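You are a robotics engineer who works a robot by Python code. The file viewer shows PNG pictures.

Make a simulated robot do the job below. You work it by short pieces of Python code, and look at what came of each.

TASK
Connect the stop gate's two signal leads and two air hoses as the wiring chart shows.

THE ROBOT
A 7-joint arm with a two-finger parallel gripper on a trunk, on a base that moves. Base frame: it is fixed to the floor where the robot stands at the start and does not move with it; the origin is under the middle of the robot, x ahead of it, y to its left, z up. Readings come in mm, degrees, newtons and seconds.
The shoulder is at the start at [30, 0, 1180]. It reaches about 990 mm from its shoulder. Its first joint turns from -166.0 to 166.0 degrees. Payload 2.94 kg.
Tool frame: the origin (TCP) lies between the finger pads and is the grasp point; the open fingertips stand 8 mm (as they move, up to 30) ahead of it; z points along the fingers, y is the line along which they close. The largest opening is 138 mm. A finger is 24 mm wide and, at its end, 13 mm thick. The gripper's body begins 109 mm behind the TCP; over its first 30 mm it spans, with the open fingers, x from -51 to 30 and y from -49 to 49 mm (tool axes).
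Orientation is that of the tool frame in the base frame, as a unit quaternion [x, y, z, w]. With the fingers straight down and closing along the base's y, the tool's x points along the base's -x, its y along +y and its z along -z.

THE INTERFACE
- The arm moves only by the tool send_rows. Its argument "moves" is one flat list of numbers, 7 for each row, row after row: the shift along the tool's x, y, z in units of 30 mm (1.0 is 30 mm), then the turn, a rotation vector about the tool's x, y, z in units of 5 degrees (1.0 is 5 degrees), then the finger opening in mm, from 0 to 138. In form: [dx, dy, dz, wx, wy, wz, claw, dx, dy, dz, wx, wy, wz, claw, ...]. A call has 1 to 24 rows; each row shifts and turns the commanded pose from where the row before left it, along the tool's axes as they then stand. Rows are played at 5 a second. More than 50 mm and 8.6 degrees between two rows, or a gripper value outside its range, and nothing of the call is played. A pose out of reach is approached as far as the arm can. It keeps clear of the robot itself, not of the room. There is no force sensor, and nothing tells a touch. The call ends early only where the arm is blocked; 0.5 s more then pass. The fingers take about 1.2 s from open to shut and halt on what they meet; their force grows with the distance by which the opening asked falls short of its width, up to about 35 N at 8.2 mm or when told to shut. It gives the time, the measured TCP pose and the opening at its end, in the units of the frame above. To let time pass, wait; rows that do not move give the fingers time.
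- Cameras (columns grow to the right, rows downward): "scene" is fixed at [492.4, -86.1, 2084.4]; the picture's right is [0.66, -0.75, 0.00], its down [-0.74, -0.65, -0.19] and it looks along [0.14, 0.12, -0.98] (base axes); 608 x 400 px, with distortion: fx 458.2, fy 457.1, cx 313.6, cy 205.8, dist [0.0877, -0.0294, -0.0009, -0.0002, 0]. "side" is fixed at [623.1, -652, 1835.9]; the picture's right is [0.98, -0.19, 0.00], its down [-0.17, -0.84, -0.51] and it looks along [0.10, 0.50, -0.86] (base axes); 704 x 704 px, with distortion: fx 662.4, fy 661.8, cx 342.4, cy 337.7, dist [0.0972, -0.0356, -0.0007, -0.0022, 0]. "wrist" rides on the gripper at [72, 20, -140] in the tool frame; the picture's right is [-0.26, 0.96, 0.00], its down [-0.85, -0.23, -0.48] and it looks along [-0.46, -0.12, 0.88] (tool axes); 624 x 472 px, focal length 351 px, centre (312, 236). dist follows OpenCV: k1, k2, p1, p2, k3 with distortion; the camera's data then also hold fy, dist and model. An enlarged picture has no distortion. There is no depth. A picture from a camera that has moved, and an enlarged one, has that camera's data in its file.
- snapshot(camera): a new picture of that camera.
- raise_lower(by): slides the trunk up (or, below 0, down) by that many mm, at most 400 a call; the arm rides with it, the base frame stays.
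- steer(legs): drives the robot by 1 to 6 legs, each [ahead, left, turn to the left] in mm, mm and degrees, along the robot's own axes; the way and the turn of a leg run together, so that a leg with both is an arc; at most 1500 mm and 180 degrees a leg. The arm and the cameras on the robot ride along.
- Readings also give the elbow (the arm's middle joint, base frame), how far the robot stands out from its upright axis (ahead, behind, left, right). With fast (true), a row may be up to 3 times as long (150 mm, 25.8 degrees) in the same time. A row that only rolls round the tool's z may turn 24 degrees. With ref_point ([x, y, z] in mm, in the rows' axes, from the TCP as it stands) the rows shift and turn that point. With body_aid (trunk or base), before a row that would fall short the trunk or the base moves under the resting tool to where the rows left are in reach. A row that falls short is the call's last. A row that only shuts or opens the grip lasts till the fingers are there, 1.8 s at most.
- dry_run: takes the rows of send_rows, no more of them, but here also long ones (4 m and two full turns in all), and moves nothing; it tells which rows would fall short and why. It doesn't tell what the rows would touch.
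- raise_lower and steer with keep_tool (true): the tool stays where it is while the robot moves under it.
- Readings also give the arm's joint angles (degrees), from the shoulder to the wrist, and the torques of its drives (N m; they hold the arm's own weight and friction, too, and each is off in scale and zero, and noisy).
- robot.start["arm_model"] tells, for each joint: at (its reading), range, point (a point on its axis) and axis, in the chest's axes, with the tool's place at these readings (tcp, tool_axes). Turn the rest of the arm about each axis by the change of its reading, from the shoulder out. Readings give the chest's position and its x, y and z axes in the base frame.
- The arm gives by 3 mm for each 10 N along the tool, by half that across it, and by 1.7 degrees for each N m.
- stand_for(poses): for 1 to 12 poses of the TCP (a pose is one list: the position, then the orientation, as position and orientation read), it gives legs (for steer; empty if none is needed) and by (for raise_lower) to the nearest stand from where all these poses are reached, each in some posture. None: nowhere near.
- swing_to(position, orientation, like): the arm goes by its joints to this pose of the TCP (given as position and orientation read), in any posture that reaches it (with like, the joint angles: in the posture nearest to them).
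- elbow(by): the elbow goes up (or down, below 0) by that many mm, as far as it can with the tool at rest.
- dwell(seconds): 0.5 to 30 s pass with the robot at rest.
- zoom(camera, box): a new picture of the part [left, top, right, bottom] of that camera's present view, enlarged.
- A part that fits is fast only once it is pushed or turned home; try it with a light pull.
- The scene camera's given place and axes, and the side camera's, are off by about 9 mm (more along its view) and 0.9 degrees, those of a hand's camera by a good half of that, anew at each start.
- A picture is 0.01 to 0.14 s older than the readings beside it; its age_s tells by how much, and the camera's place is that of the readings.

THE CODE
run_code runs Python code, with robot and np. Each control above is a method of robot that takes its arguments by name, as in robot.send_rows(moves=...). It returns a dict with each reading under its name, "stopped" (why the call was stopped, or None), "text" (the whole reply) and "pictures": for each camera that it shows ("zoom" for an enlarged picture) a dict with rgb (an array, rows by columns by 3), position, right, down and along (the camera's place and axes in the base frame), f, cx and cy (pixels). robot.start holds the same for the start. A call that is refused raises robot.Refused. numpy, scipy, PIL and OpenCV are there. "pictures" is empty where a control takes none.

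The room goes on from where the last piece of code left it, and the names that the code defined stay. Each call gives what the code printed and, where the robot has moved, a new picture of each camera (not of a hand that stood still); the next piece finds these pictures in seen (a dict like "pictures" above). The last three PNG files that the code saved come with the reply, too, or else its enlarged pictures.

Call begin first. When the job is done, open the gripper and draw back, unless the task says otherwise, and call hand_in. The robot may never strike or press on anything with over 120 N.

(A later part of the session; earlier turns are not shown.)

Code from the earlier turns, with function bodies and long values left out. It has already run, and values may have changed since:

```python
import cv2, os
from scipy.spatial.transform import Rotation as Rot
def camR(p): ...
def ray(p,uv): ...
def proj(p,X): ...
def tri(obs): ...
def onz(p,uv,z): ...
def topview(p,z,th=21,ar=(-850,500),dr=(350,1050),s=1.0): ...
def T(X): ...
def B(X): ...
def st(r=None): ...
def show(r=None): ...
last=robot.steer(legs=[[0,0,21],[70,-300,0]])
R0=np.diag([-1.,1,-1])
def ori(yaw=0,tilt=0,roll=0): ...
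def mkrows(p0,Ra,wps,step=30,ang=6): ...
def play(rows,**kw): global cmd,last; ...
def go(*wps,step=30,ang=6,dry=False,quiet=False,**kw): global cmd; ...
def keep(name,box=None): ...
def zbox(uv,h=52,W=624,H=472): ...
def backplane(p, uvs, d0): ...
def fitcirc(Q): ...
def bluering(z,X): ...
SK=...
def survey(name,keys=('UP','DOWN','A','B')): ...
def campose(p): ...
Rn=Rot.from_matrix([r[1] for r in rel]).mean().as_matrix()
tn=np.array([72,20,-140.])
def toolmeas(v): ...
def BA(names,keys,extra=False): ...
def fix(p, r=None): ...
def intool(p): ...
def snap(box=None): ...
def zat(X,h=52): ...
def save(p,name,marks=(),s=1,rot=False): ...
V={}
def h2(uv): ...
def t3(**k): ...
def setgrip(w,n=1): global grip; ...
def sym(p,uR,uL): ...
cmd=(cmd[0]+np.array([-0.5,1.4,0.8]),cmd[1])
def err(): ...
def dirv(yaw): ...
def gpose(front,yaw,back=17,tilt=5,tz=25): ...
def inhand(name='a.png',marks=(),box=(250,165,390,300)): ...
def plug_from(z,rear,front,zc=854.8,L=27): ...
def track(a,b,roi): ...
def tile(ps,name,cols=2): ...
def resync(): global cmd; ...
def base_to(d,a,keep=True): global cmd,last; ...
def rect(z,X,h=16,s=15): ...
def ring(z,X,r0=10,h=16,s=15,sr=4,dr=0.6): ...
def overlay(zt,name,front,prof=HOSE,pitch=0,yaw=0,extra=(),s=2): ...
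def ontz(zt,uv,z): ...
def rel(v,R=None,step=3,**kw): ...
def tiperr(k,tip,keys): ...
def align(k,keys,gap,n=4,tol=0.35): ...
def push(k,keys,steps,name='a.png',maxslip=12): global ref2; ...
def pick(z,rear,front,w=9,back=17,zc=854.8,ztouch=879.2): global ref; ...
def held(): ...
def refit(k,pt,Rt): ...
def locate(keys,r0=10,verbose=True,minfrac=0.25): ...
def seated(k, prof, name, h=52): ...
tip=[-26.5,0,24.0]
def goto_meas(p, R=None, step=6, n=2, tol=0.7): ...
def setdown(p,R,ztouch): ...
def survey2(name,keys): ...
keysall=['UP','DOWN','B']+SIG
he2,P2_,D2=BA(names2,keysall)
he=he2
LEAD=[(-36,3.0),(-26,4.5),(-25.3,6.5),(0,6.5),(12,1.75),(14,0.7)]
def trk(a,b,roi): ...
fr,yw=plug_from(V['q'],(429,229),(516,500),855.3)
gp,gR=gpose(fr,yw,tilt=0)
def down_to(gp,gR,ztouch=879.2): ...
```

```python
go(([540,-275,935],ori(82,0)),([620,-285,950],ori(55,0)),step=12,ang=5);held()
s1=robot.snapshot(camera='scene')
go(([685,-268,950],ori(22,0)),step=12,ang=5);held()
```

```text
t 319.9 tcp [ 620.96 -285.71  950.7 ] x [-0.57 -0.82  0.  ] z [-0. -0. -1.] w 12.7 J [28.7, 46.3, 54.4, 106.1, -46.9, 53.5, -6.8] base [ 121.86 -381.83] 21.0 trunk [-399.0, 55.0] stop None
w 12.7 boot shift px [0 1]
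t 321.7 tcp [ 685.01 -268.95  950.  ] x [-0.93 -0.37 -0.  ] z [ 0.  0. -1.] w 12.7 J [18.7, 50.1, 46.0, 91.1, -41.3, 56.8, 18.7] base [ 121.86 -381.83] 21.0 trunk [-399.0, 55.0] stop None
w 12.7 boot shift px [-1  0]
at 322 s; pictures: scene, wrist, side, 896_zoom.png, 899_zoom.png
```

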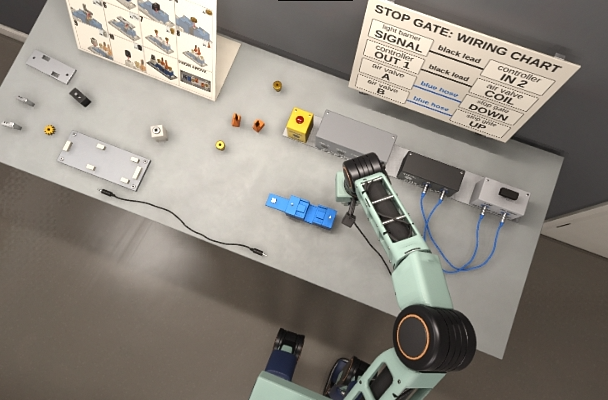

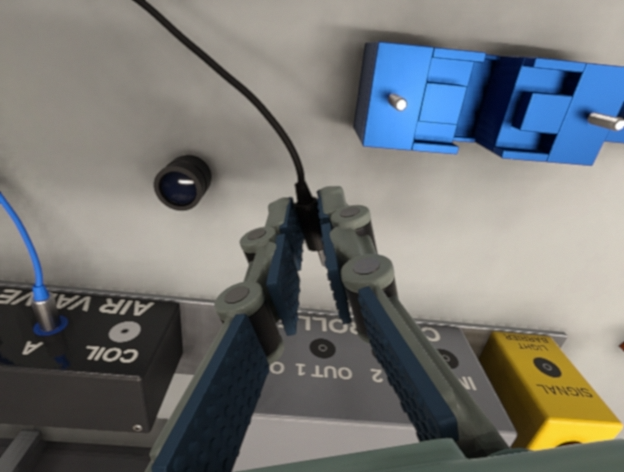

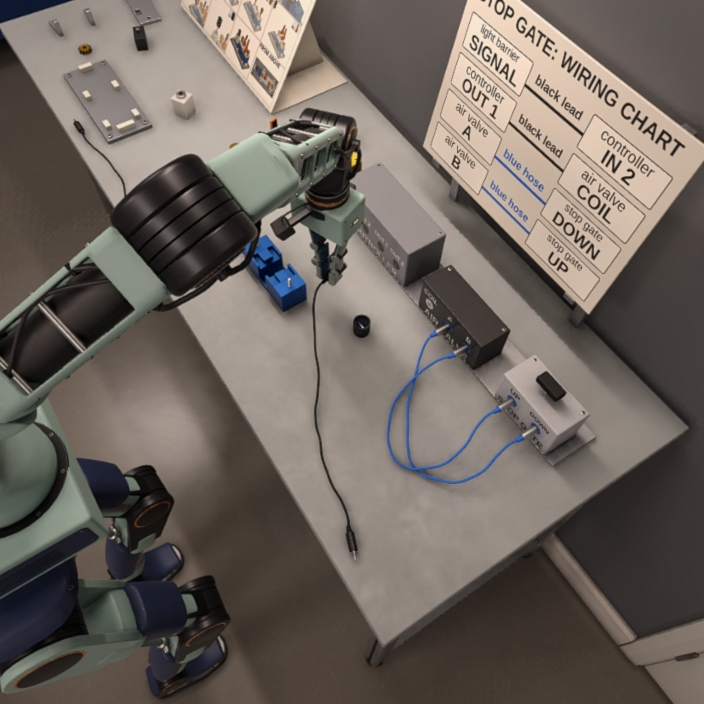

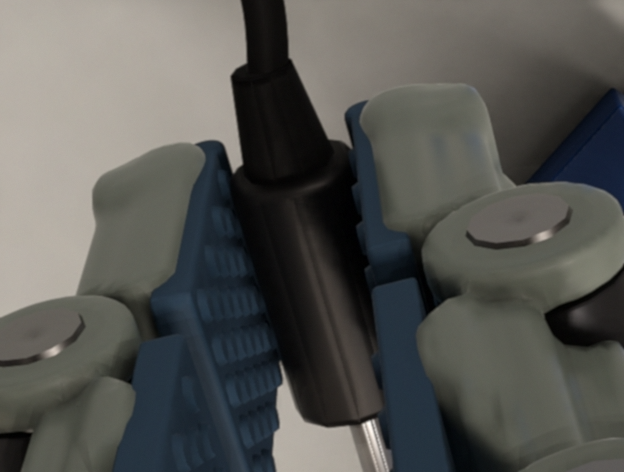

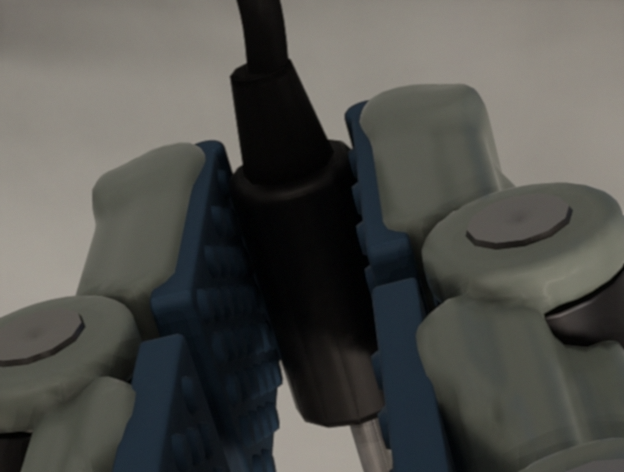

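```python
def approach(k,keys,gaps,gain=0.7):
    e,s_=tiperr(k,tip,keys)
    for i,g in enumerate(gaps):
        gg=1 if i==0 else gain
        rel([max(e[0]-g,0.3),gg*e[1],gg*e[2]],step=5 if i==0 else 2)
        pt,Rt=locate(keys,verbose=False);e=SK[k]-(pt+Rt@np.array(tip));s_=Rt.T@(SK[k]-pt);print('cmd',cmd[0],'socket-tip',e,'rot',Rot.from_matrix(Rt@R0.T).as_rotvec(degrees=True))
    return e,s_
go(([725,-248,930],ori(3,0)),([745,-244.8,918.5],ori(0.1,0)),step=10,ang=5);held()
tip=[-30.8,0,24.0];keys=['OUT1','IN2','IN1','COIL']
e,s_=approach('OUT1',keys,[12,8,5,3,1.5])
z=intool(snap((275,205,365,295)));overlay(z,'a.png',[-16.8,0,24.0],prof=LEAD,extra=[(s_,10),(s_,2.15)])
```

```text
t 323.7 tcp [ 743.91 -244.43  917.7 ] x [-1. -0. -0.] z [ 0.  0. -1.] w 12.7 J [9.6, 59.1, 39.7, 74.1, -39.1, 60.1, 35.3] base [ 121.76 -381.8 ] 21.0 trunk [-399.0, 55.0] stop None
w 12.7 boot shift px [-1  0]
   OUT1 [ 0.    1.   -1.36] 10.078 0.022 0.49
   IN2 [ 0.    1.39 -1.38] 10.155 0.05 0.99
   IN1 [ 0.    1.72 -1.39] 10.124 0.026 0.97
   COIL [ 0.    0.14 -1.34] 10.288 0.04 0.98
tcp [ 744.86 -245.51  918.42] cmd [ 745.  -244.8  918.5] socket-tip [31.39  0.49 -0.34]
cmd [ 764.39 -244.31  918.16] socket-tip [12.94 -0.18  0.26] rot [ 0.25 -0.28  0.27]
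cmd [ 769.32 -244.44  918.34] socket-tip [ 7.32  0.78 -0.11] rot [ 0.2  -0.29  0.22]
cmd [ 771.64 -243.89  918.27] socket-tip [4.77 0.23 0.48] rot [0.03 0.28 0.26]
cmd [ 773.41 -243.73  918.6 ] socket-tip [ 3.39  0.   -0.25] rot [0.02 0.21 0.26]
cmd [ 775.3  -243.73  918.42] socket-tip [ 1.39 -0.72 -0.43] rot [0.04 0.2  0.26]
at 328 s; pictures: scene, wrist, side, a.png
```

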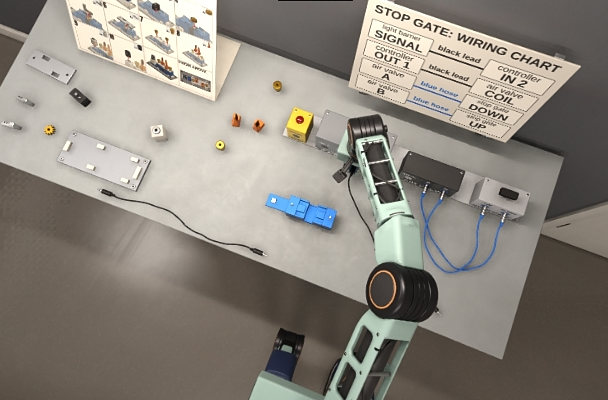

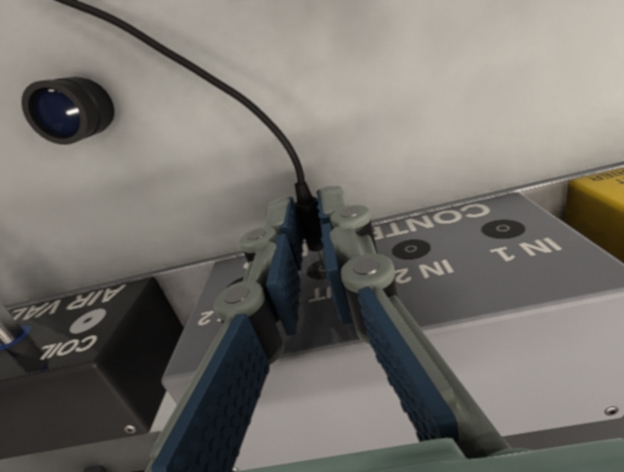

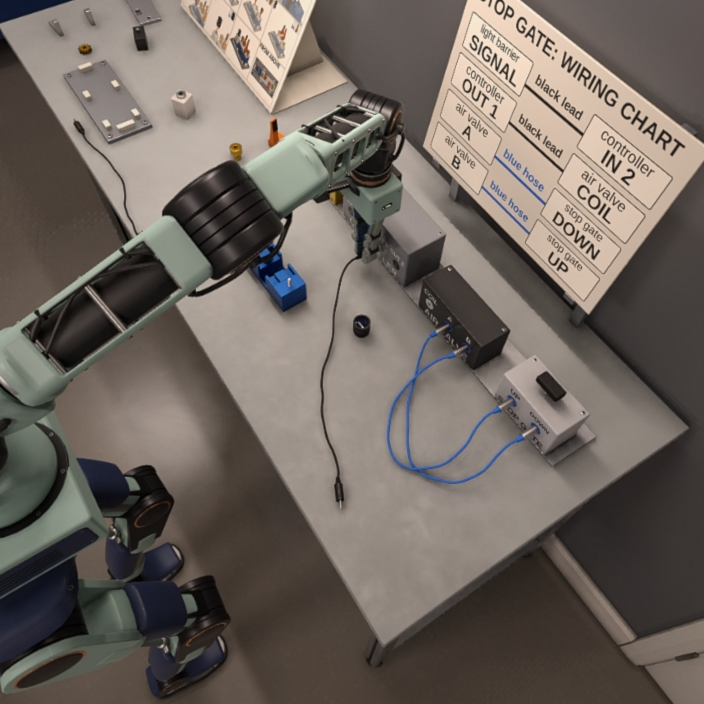

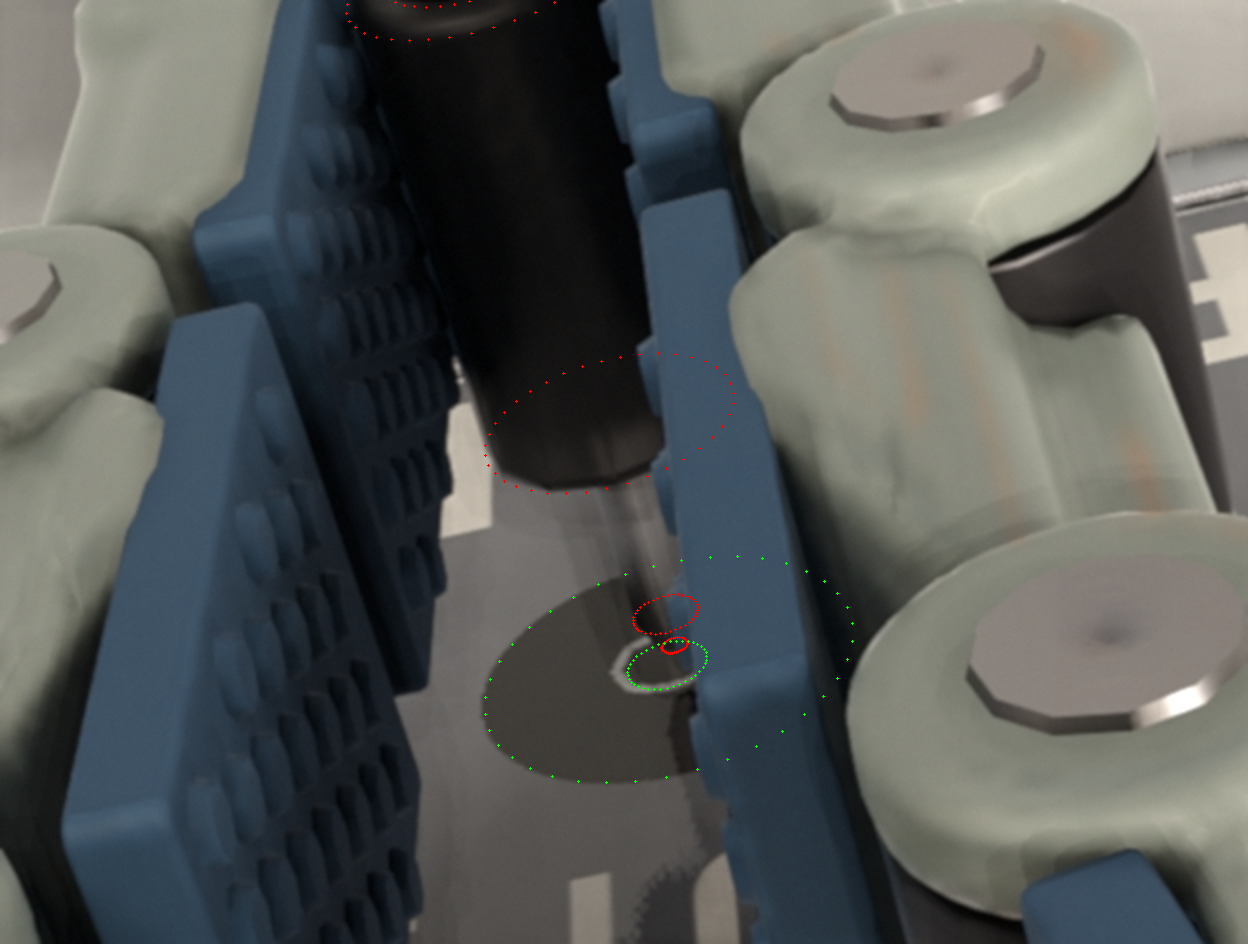

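```python
rel([0.4,-0.55,-0.3]);e,s_=tiperr('OUT1',tip,keys)
ib=(272,180,378,286)
if np.abs(e[1:]).max()<0.6: push('OUT1',keys,[1.5,1.5,2,2],name='b.png')
```

```text
OUT1 [0.   0.8  0.27] 10.004 0.025 0.46
   IN2 [0.   0.82 0.16] 10.078 0.057 0.99
   IN1 [0.   0.8  0.08] 10.05 0.027 0.9
   COIL [0.   1.22 0.49] 10.175 0.036 0.94
tcp [ 775.38 -245.15  918.67] cmd [ 775.7  -244.28  918.12] socket-tip [ 1.01  0.22 -0.39]
cmd [ 777.2  -244.28  918.12] tcp [ 776.41 -245.08  918.84] socket-tip [-0.01  0.11 -0.55] slip px [0 0] w 12.7 tq [-0.63, -14.55, 4.6, -5.34, 0.09, 0.06, -0.02]
cmd [ 778.7  -244.28  918.12] tcp [ 778.33 -245.12  917.51] socket-tip [-1.89  0.16  0.83] slip px [0 0] w 12.7 tq [0.03, -15.22, 4.66, -5.23, 0.07, -0.07, 0.04]
cmd [ 780.7  -244.28  918.12] tcp [ 780.19 -244.99  917.9 ] socket-tip [-3.75  0.02  0.43] slip px [0 0] w 12.7 tq [0.12, -15.26, 4.65, -6.33, -0.36, -0.43, -0.04]
cmd [ 782.7  -244.28  918.12] tcp [ 781.12 -245.08  918.06] socket-tip [-4.61  0.06  0.36] slip px [0 0] w 12.7 tq [0.44, -15.89, 4.71, -7.1, -0.65, -0.68, -0.03]
at 331 s; pictures: scene, wrist, side, b.png
```

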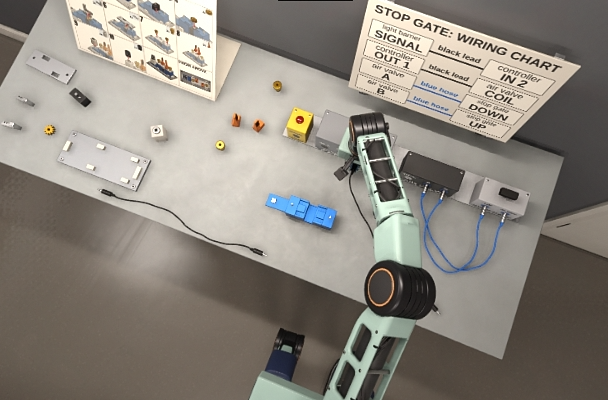

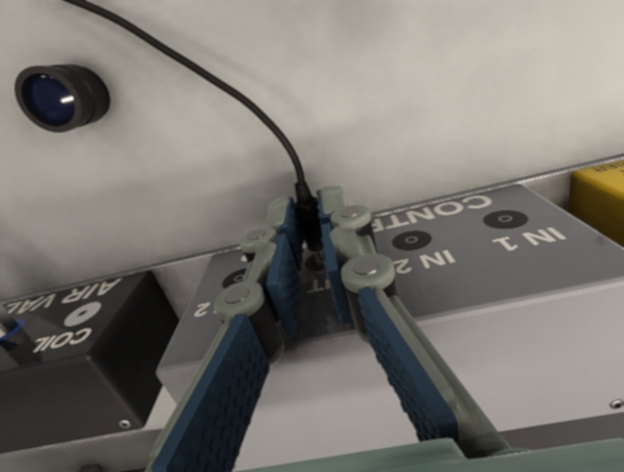

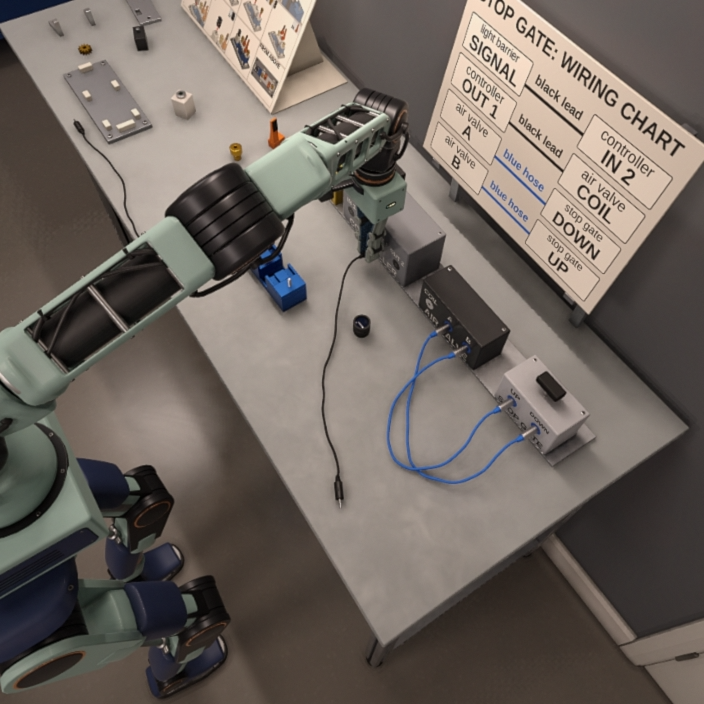

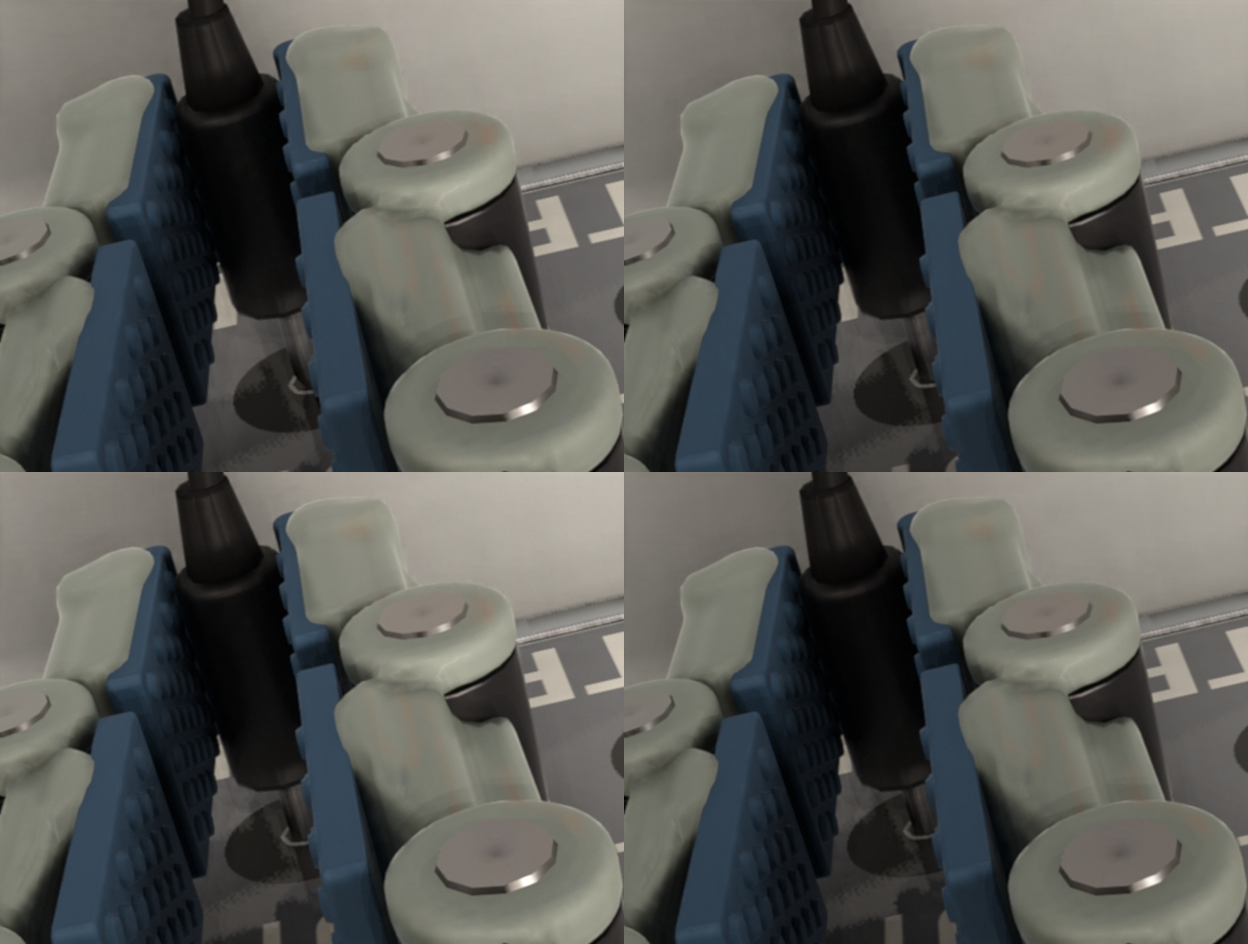

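```python
print(setgrip(6,2));push('OUT1',keys,[2,2,2,2,2,2,2],maxslip=5)
```

```text
12.7
cmd [ 784.7  -244.28  918.12] tcp [ 783.48 -244.78  917.77] socket-tip [-7.09 -0.01  0.5 ] slip px [0 0] w 12.7 tq [0.49, -15.74, 4.27, -6.1, -0.64, -0.77, 0.07]
cmd [ 786.7  -244.28  918.12] tcp [ 784.35 -244.79  917.79] socket-tip [-7.94 -0.03  0.5 ] slip px [0 0] w 12.7 tq [0.67, -15.68, 4.11, -7.34, -0.99, -0.96, -0.01]
cmd [ 788.7  -244.28  918.12] tcp [ 785.19 -244.74  917.87] socket-tip [-8.7  -0.05  0.53] slip px [0 0] w 12.7 tq [0.91, -16.21, 4.01, -7.96, -1.34, -1.51, -0.01]
cmd [ 790.7  -244.28  918.12] tcp [ 786.47 -244.78  918.  ] socket-tip [-9.89 -0.01  0.51] slip px [0 0] w 12.7 tq [1.68, -16.88, 3.87, -9.08, -2.22, -2.39, 0.05]
cmd [ 792.7  -244.28  918.12] tcp [ 786.86 -244.76  918.07] socket-tip [-10.25   0.01   0.48] slip px [0 0] w 12.7 tq [1.4, -16.97, 3.92, -9.58, -2.2, -2.66, -0.03]
cmd [ 794.7  -244.28  918.12] tcp [ 790.56 -244.77  917.99] socket-tip [-14.04   0.03   0.44] slip px [0 0] w 12.7 tq [1.15, -16.68, 4.03, -8.09, -1.68, -2.2, 0.02]
cmd [ 796.7  -244.28  918.12] tcp [ 790.92 -244.68  917.97] socket-tip [-14.34  -0.02   0.55] slip px [0 0] w 12.7 tq [1.26, -17.77, 4.19, -9.95, -2.11, -2.59, -0.04]
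at 336 s; pictures: scene, wrist, side, a.png
```

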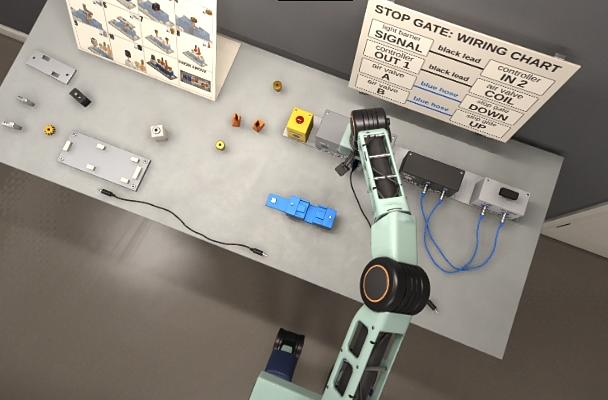

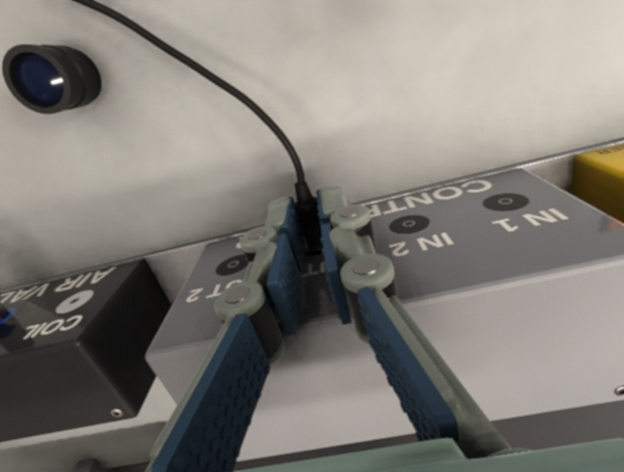

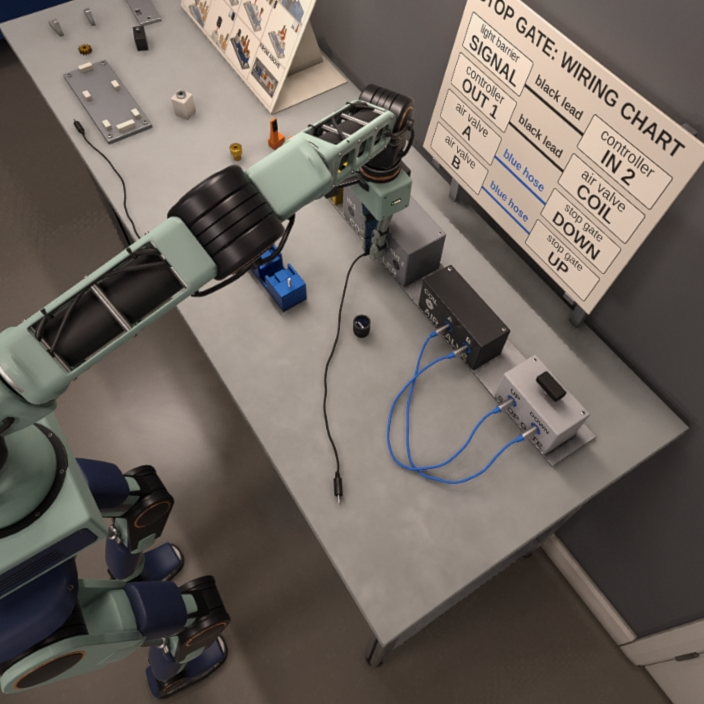

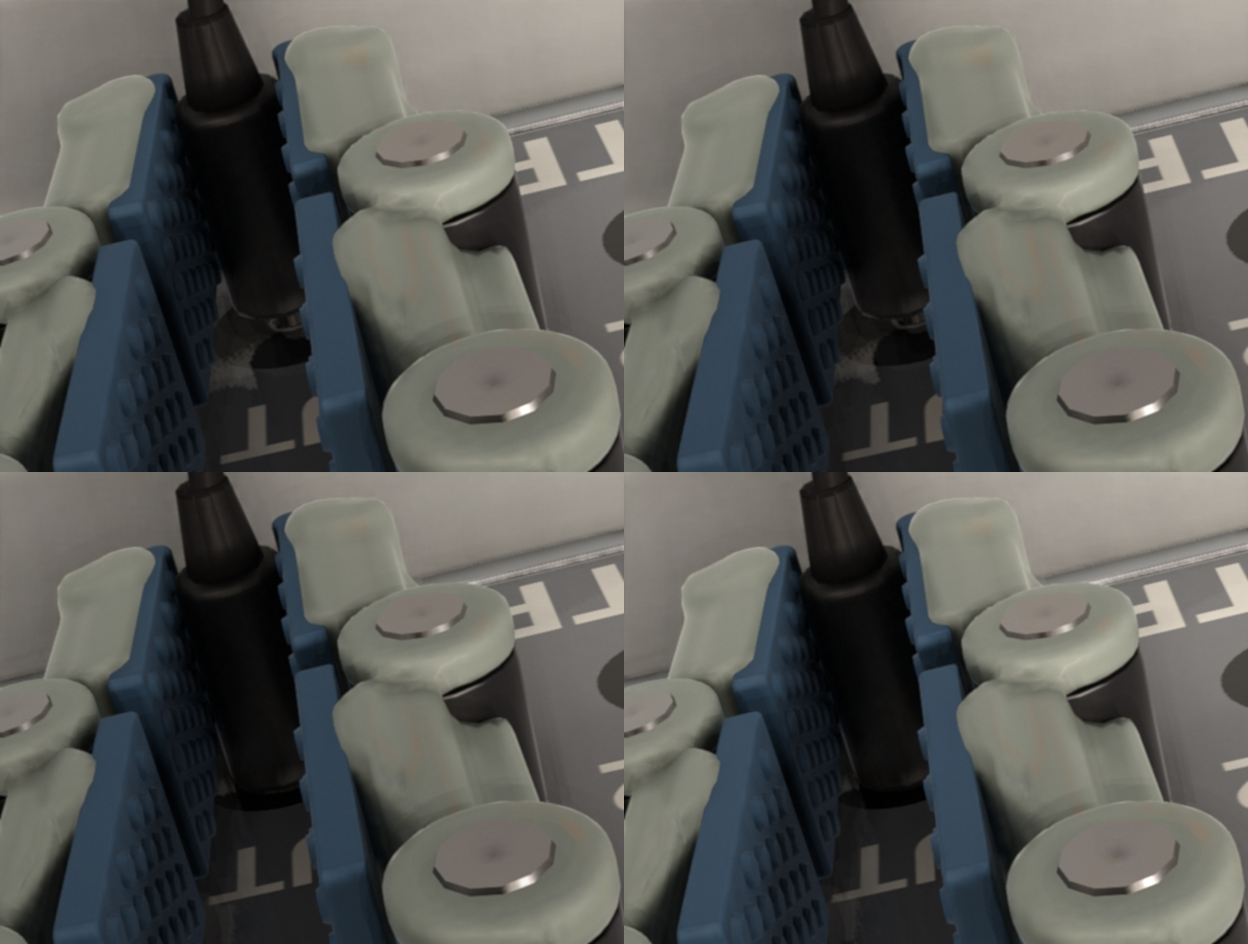

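```python
push('OUT1',keys,[2,-8,-2.7,2.7],maxslip=30,name='c.png')
setgrip(26,2)
rel([-6,0,0]);rel([-10,0,60],step=12);setgrip(44)
seated('OUT1',LEAD,'b.png')
setgrip(32)
go(([680,-350,1000],ori(-30,0)),([510,-550,960],ori(-120,0)),([505,-550,920],ori(-120,0)))
V['q']=snap((220,120,410,290));save(V['q'],'a.png',s=2)
```

```text
cmd [ 798.7  -244.28  918.12] tcp [ 791.06 -244.65  918.01] socket-tip [-14.36  -0.07   0.65] slip px [0 0] w 12.7 tq [2.15, -18.35, 3.78, -11.13, -2.85, -3.73, -0.01]
cmd [ 790.7  -244.28  918.12] tcp [ 790.73 -244.79  917.77] socket-tip [-14.35  -0.03   0.48] slip px [0 0] w 12.7 tq [2.55, -16.72, 3.67, -6.6, -1.05, -0.03, 0.1]
cmd [ 788.   -244.28  918.12] tcp [ 790.59 -244.8   917.63] socket-tip [-14.34  -0.02   0.46] slip px [0 0] w 12.7 tq [1.62, -15.14, 3.48, -4.8, -0.18, 0.88, 0.08]
cmd [ 790.7  -244.28  918.12] tcp [ 790.65 -244.77  917.71] socket-tip [-14.34  -0.     0.45] slip px [0 0] w 12.7 tq [0.75, -15.91, 4.03, -6.08, -0.37, 0.12, 0.01]
OUT1 [ 0.    0.23 -0.11] 10.020385698496783 0.0739374938844302 0.7
t 348.3 tcp [ 504.65 -550.73  919.5 ] x [0.5  0.87 0.  ] z [ 0.  0. -1.] w 31.5 J [39.0, 28.0, 15.1, 124.4, -14.2, 29.1, 106.9] base [ 121.86 -381.83] 21.0 trunk [-399.0, 55.0] stop None
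at 348 s; pictures: scene, wrist, side, c.png, b.png, a.png
```

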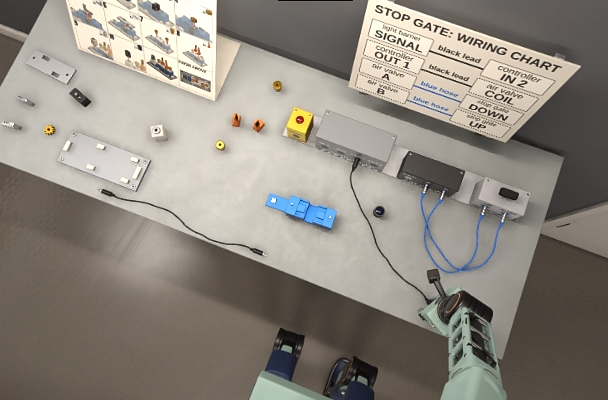

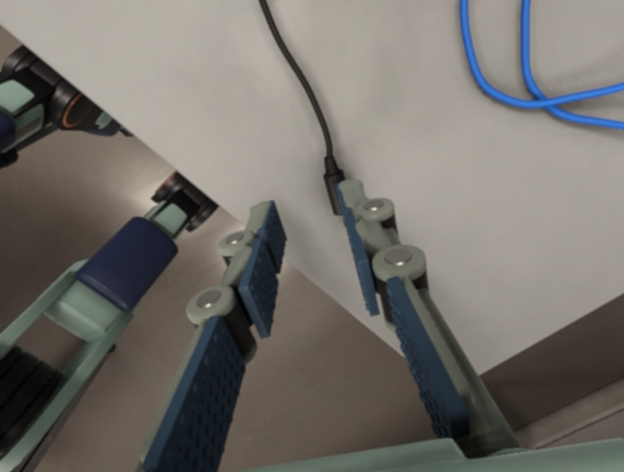

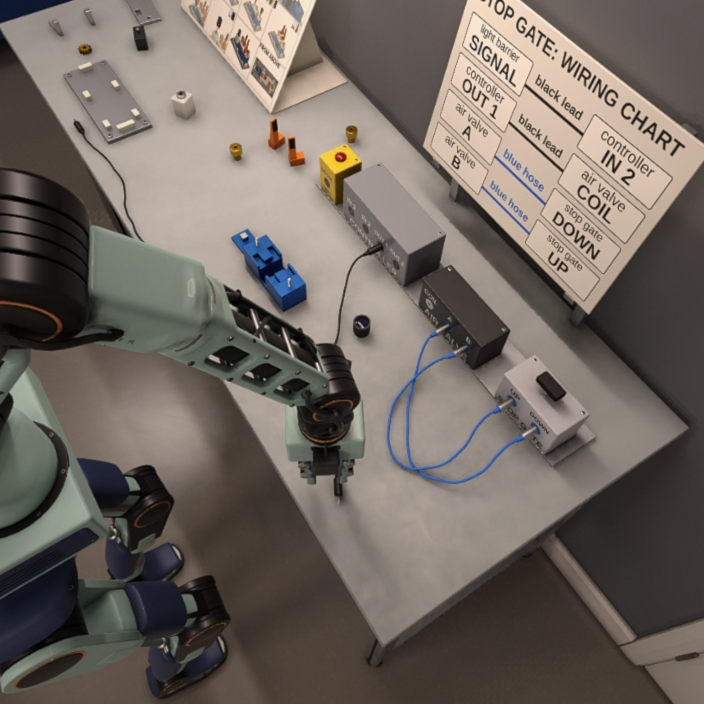

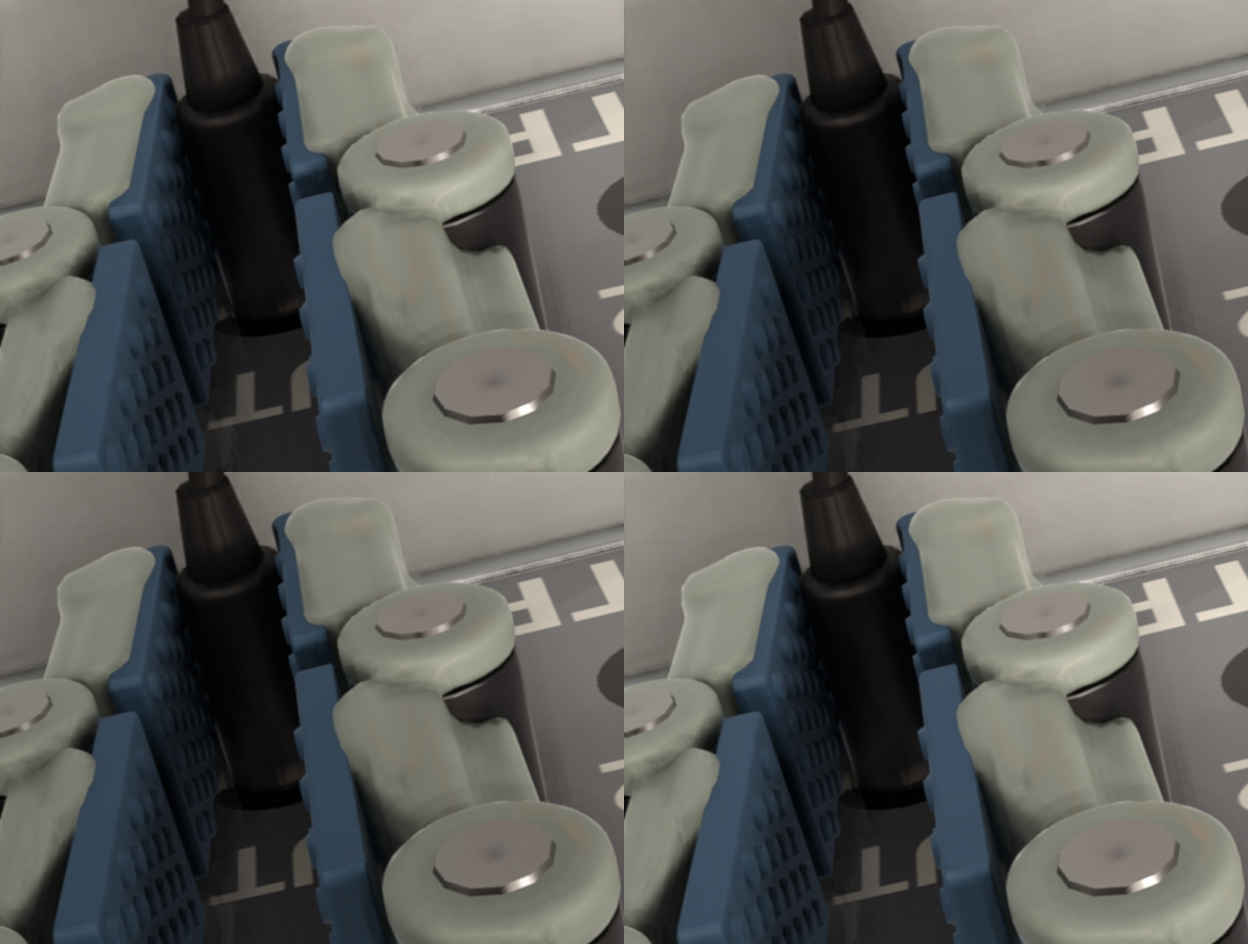

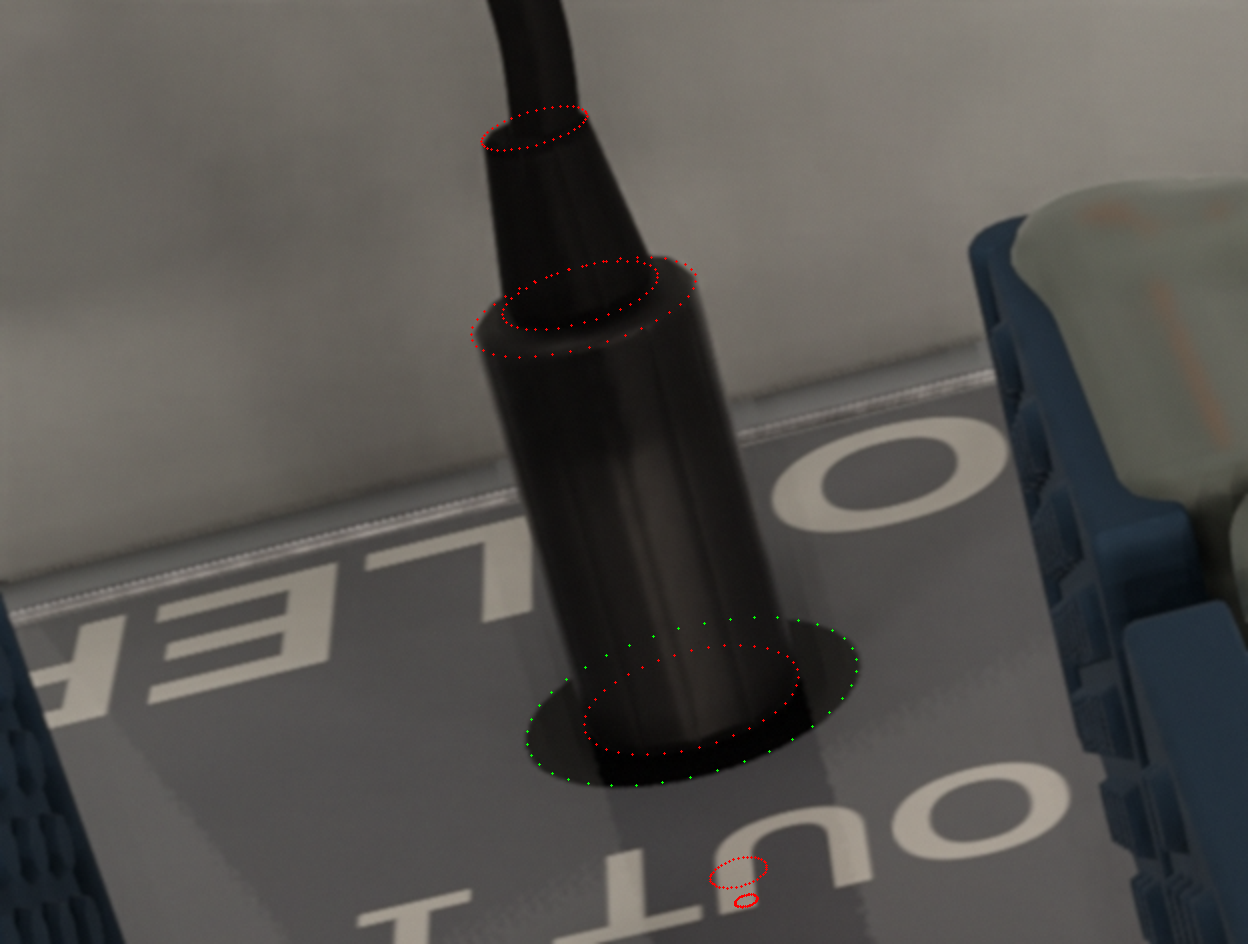

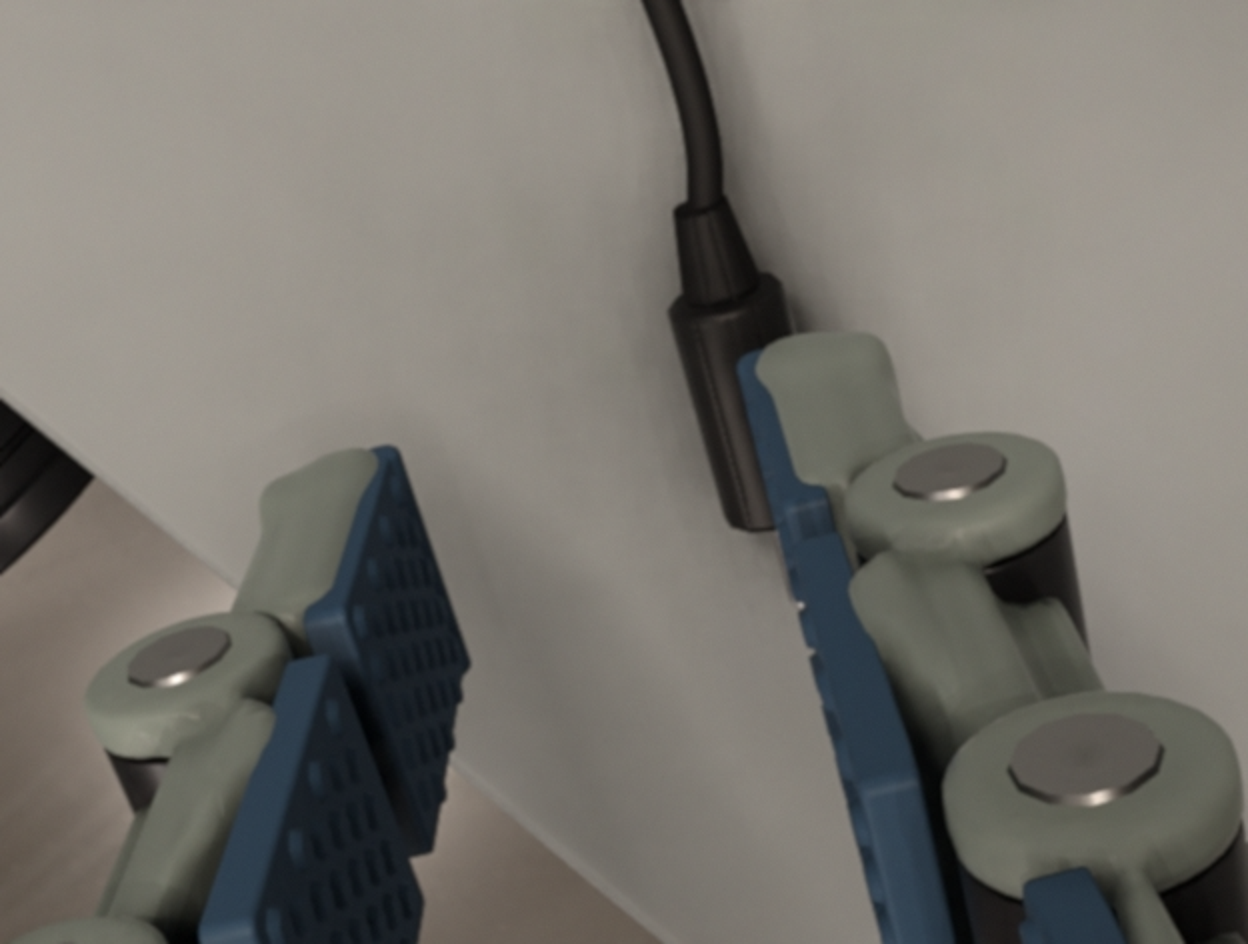

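```python
fr,yw=plug_from(V['q'],(726,298),(779,500),855.3)
gp,gR=gpose(fr,yw,tilt=0)
go((gp+[0,0,22],gR))
V['q']=snap((250,150,380,270));save(V['q'],'a.png',s=2)
```

```text
rear [ 521.11 -552.72  855.3 ] front [ 509.21 -574.36  855.3 ] len 24.7 yaw -118.8
t 349.0 tcp [ 517.7  -561.95  903.4 ] x [0.48 0.88 0.  ] z [ 0.  0. -1.] w 31.5 J [38.5, 31.9, 14.1, 121.3, -15.2, 28.6, 106.0] base [ 121.86 -381.83] 21.0 trunk [-399.0, 55.0] stop None
at 349 s; pictures: scene, wrist, side, a.png
```

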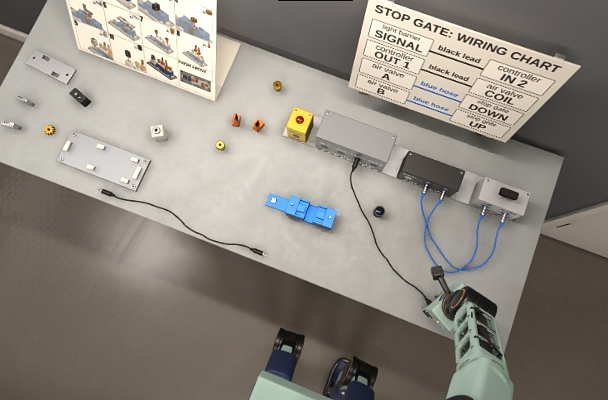

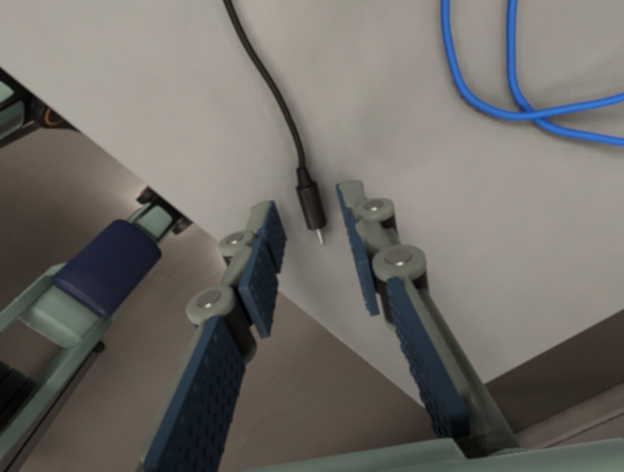

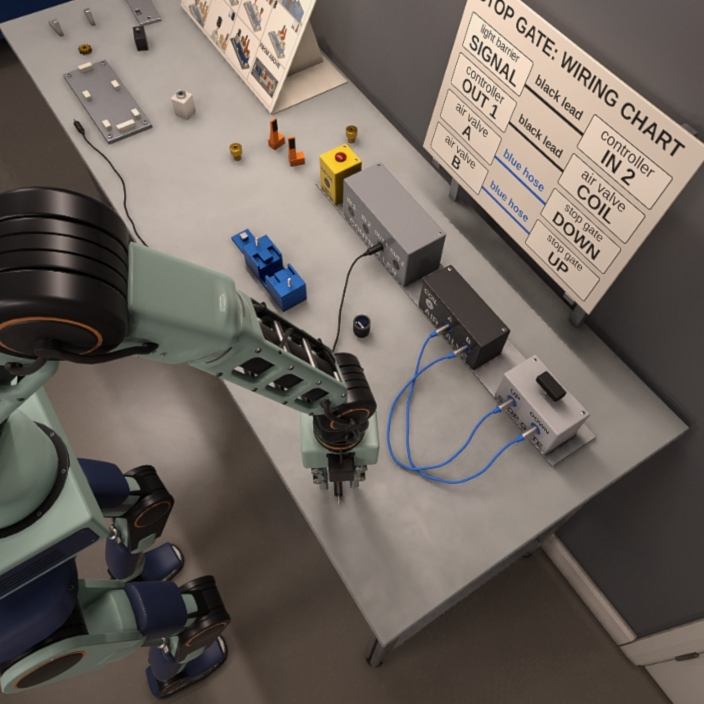

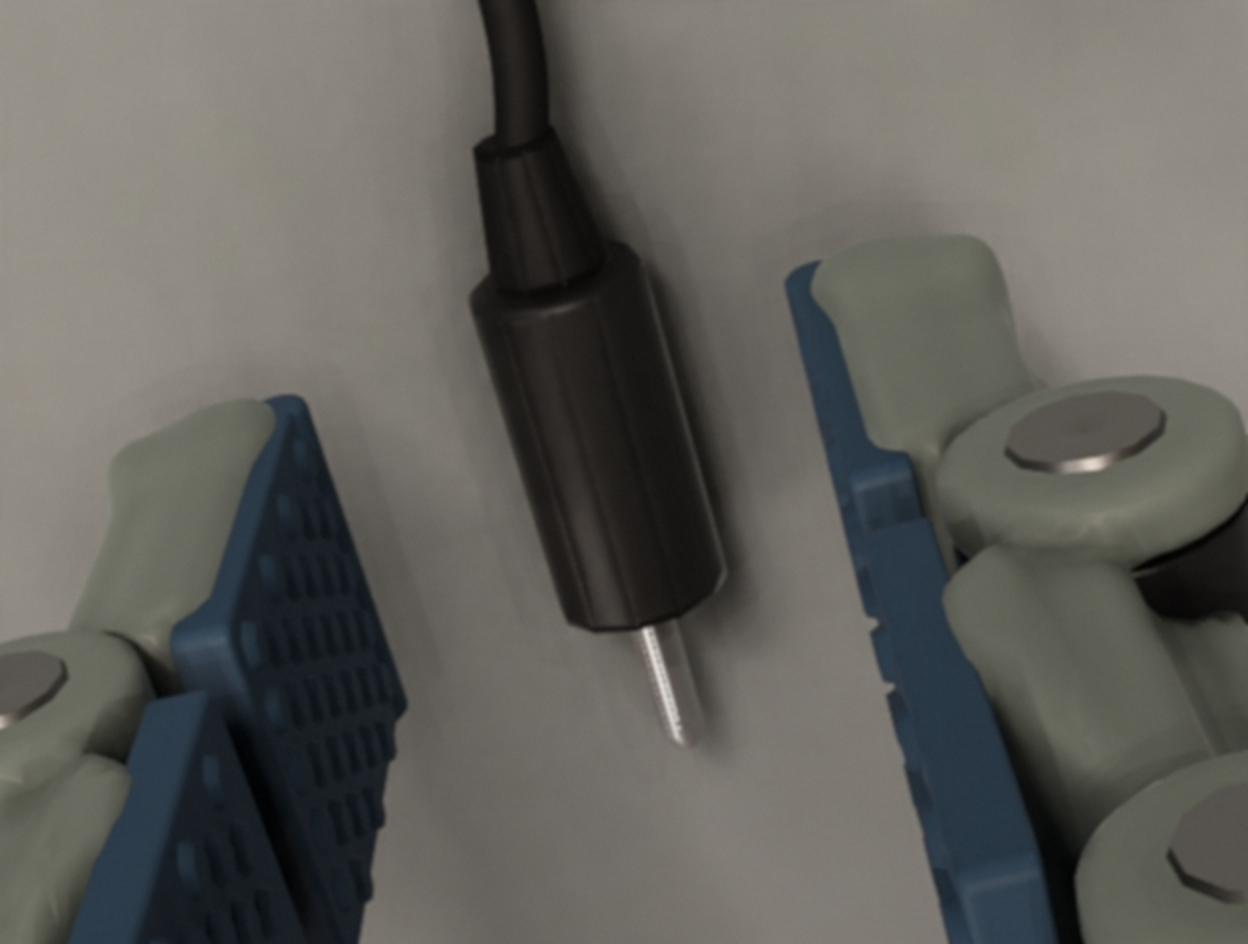

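```python
pick(V['q'],(554,277),(645,590),zc=855.3)
V['h']=intool(snap((262,175,367,285)));overlay(V['h'],'b.png',[-17.0,0,23.7],prof=LEAD)
```

```text
rear [ 521.69 -553.22  855.3 ] front [ 509.35 -575.81  855.3 ] len 25.7 yaw -118.6
z 883.1 cmd 883.8 -9.85
z 879.6 cmd 879.9 -9.71
12.8
tool [ 517.08 -559.83  879.52]
w 12.8 slip [0 0]
at 353 s; pictures: scene, wrist, side, a.png, b.png
```

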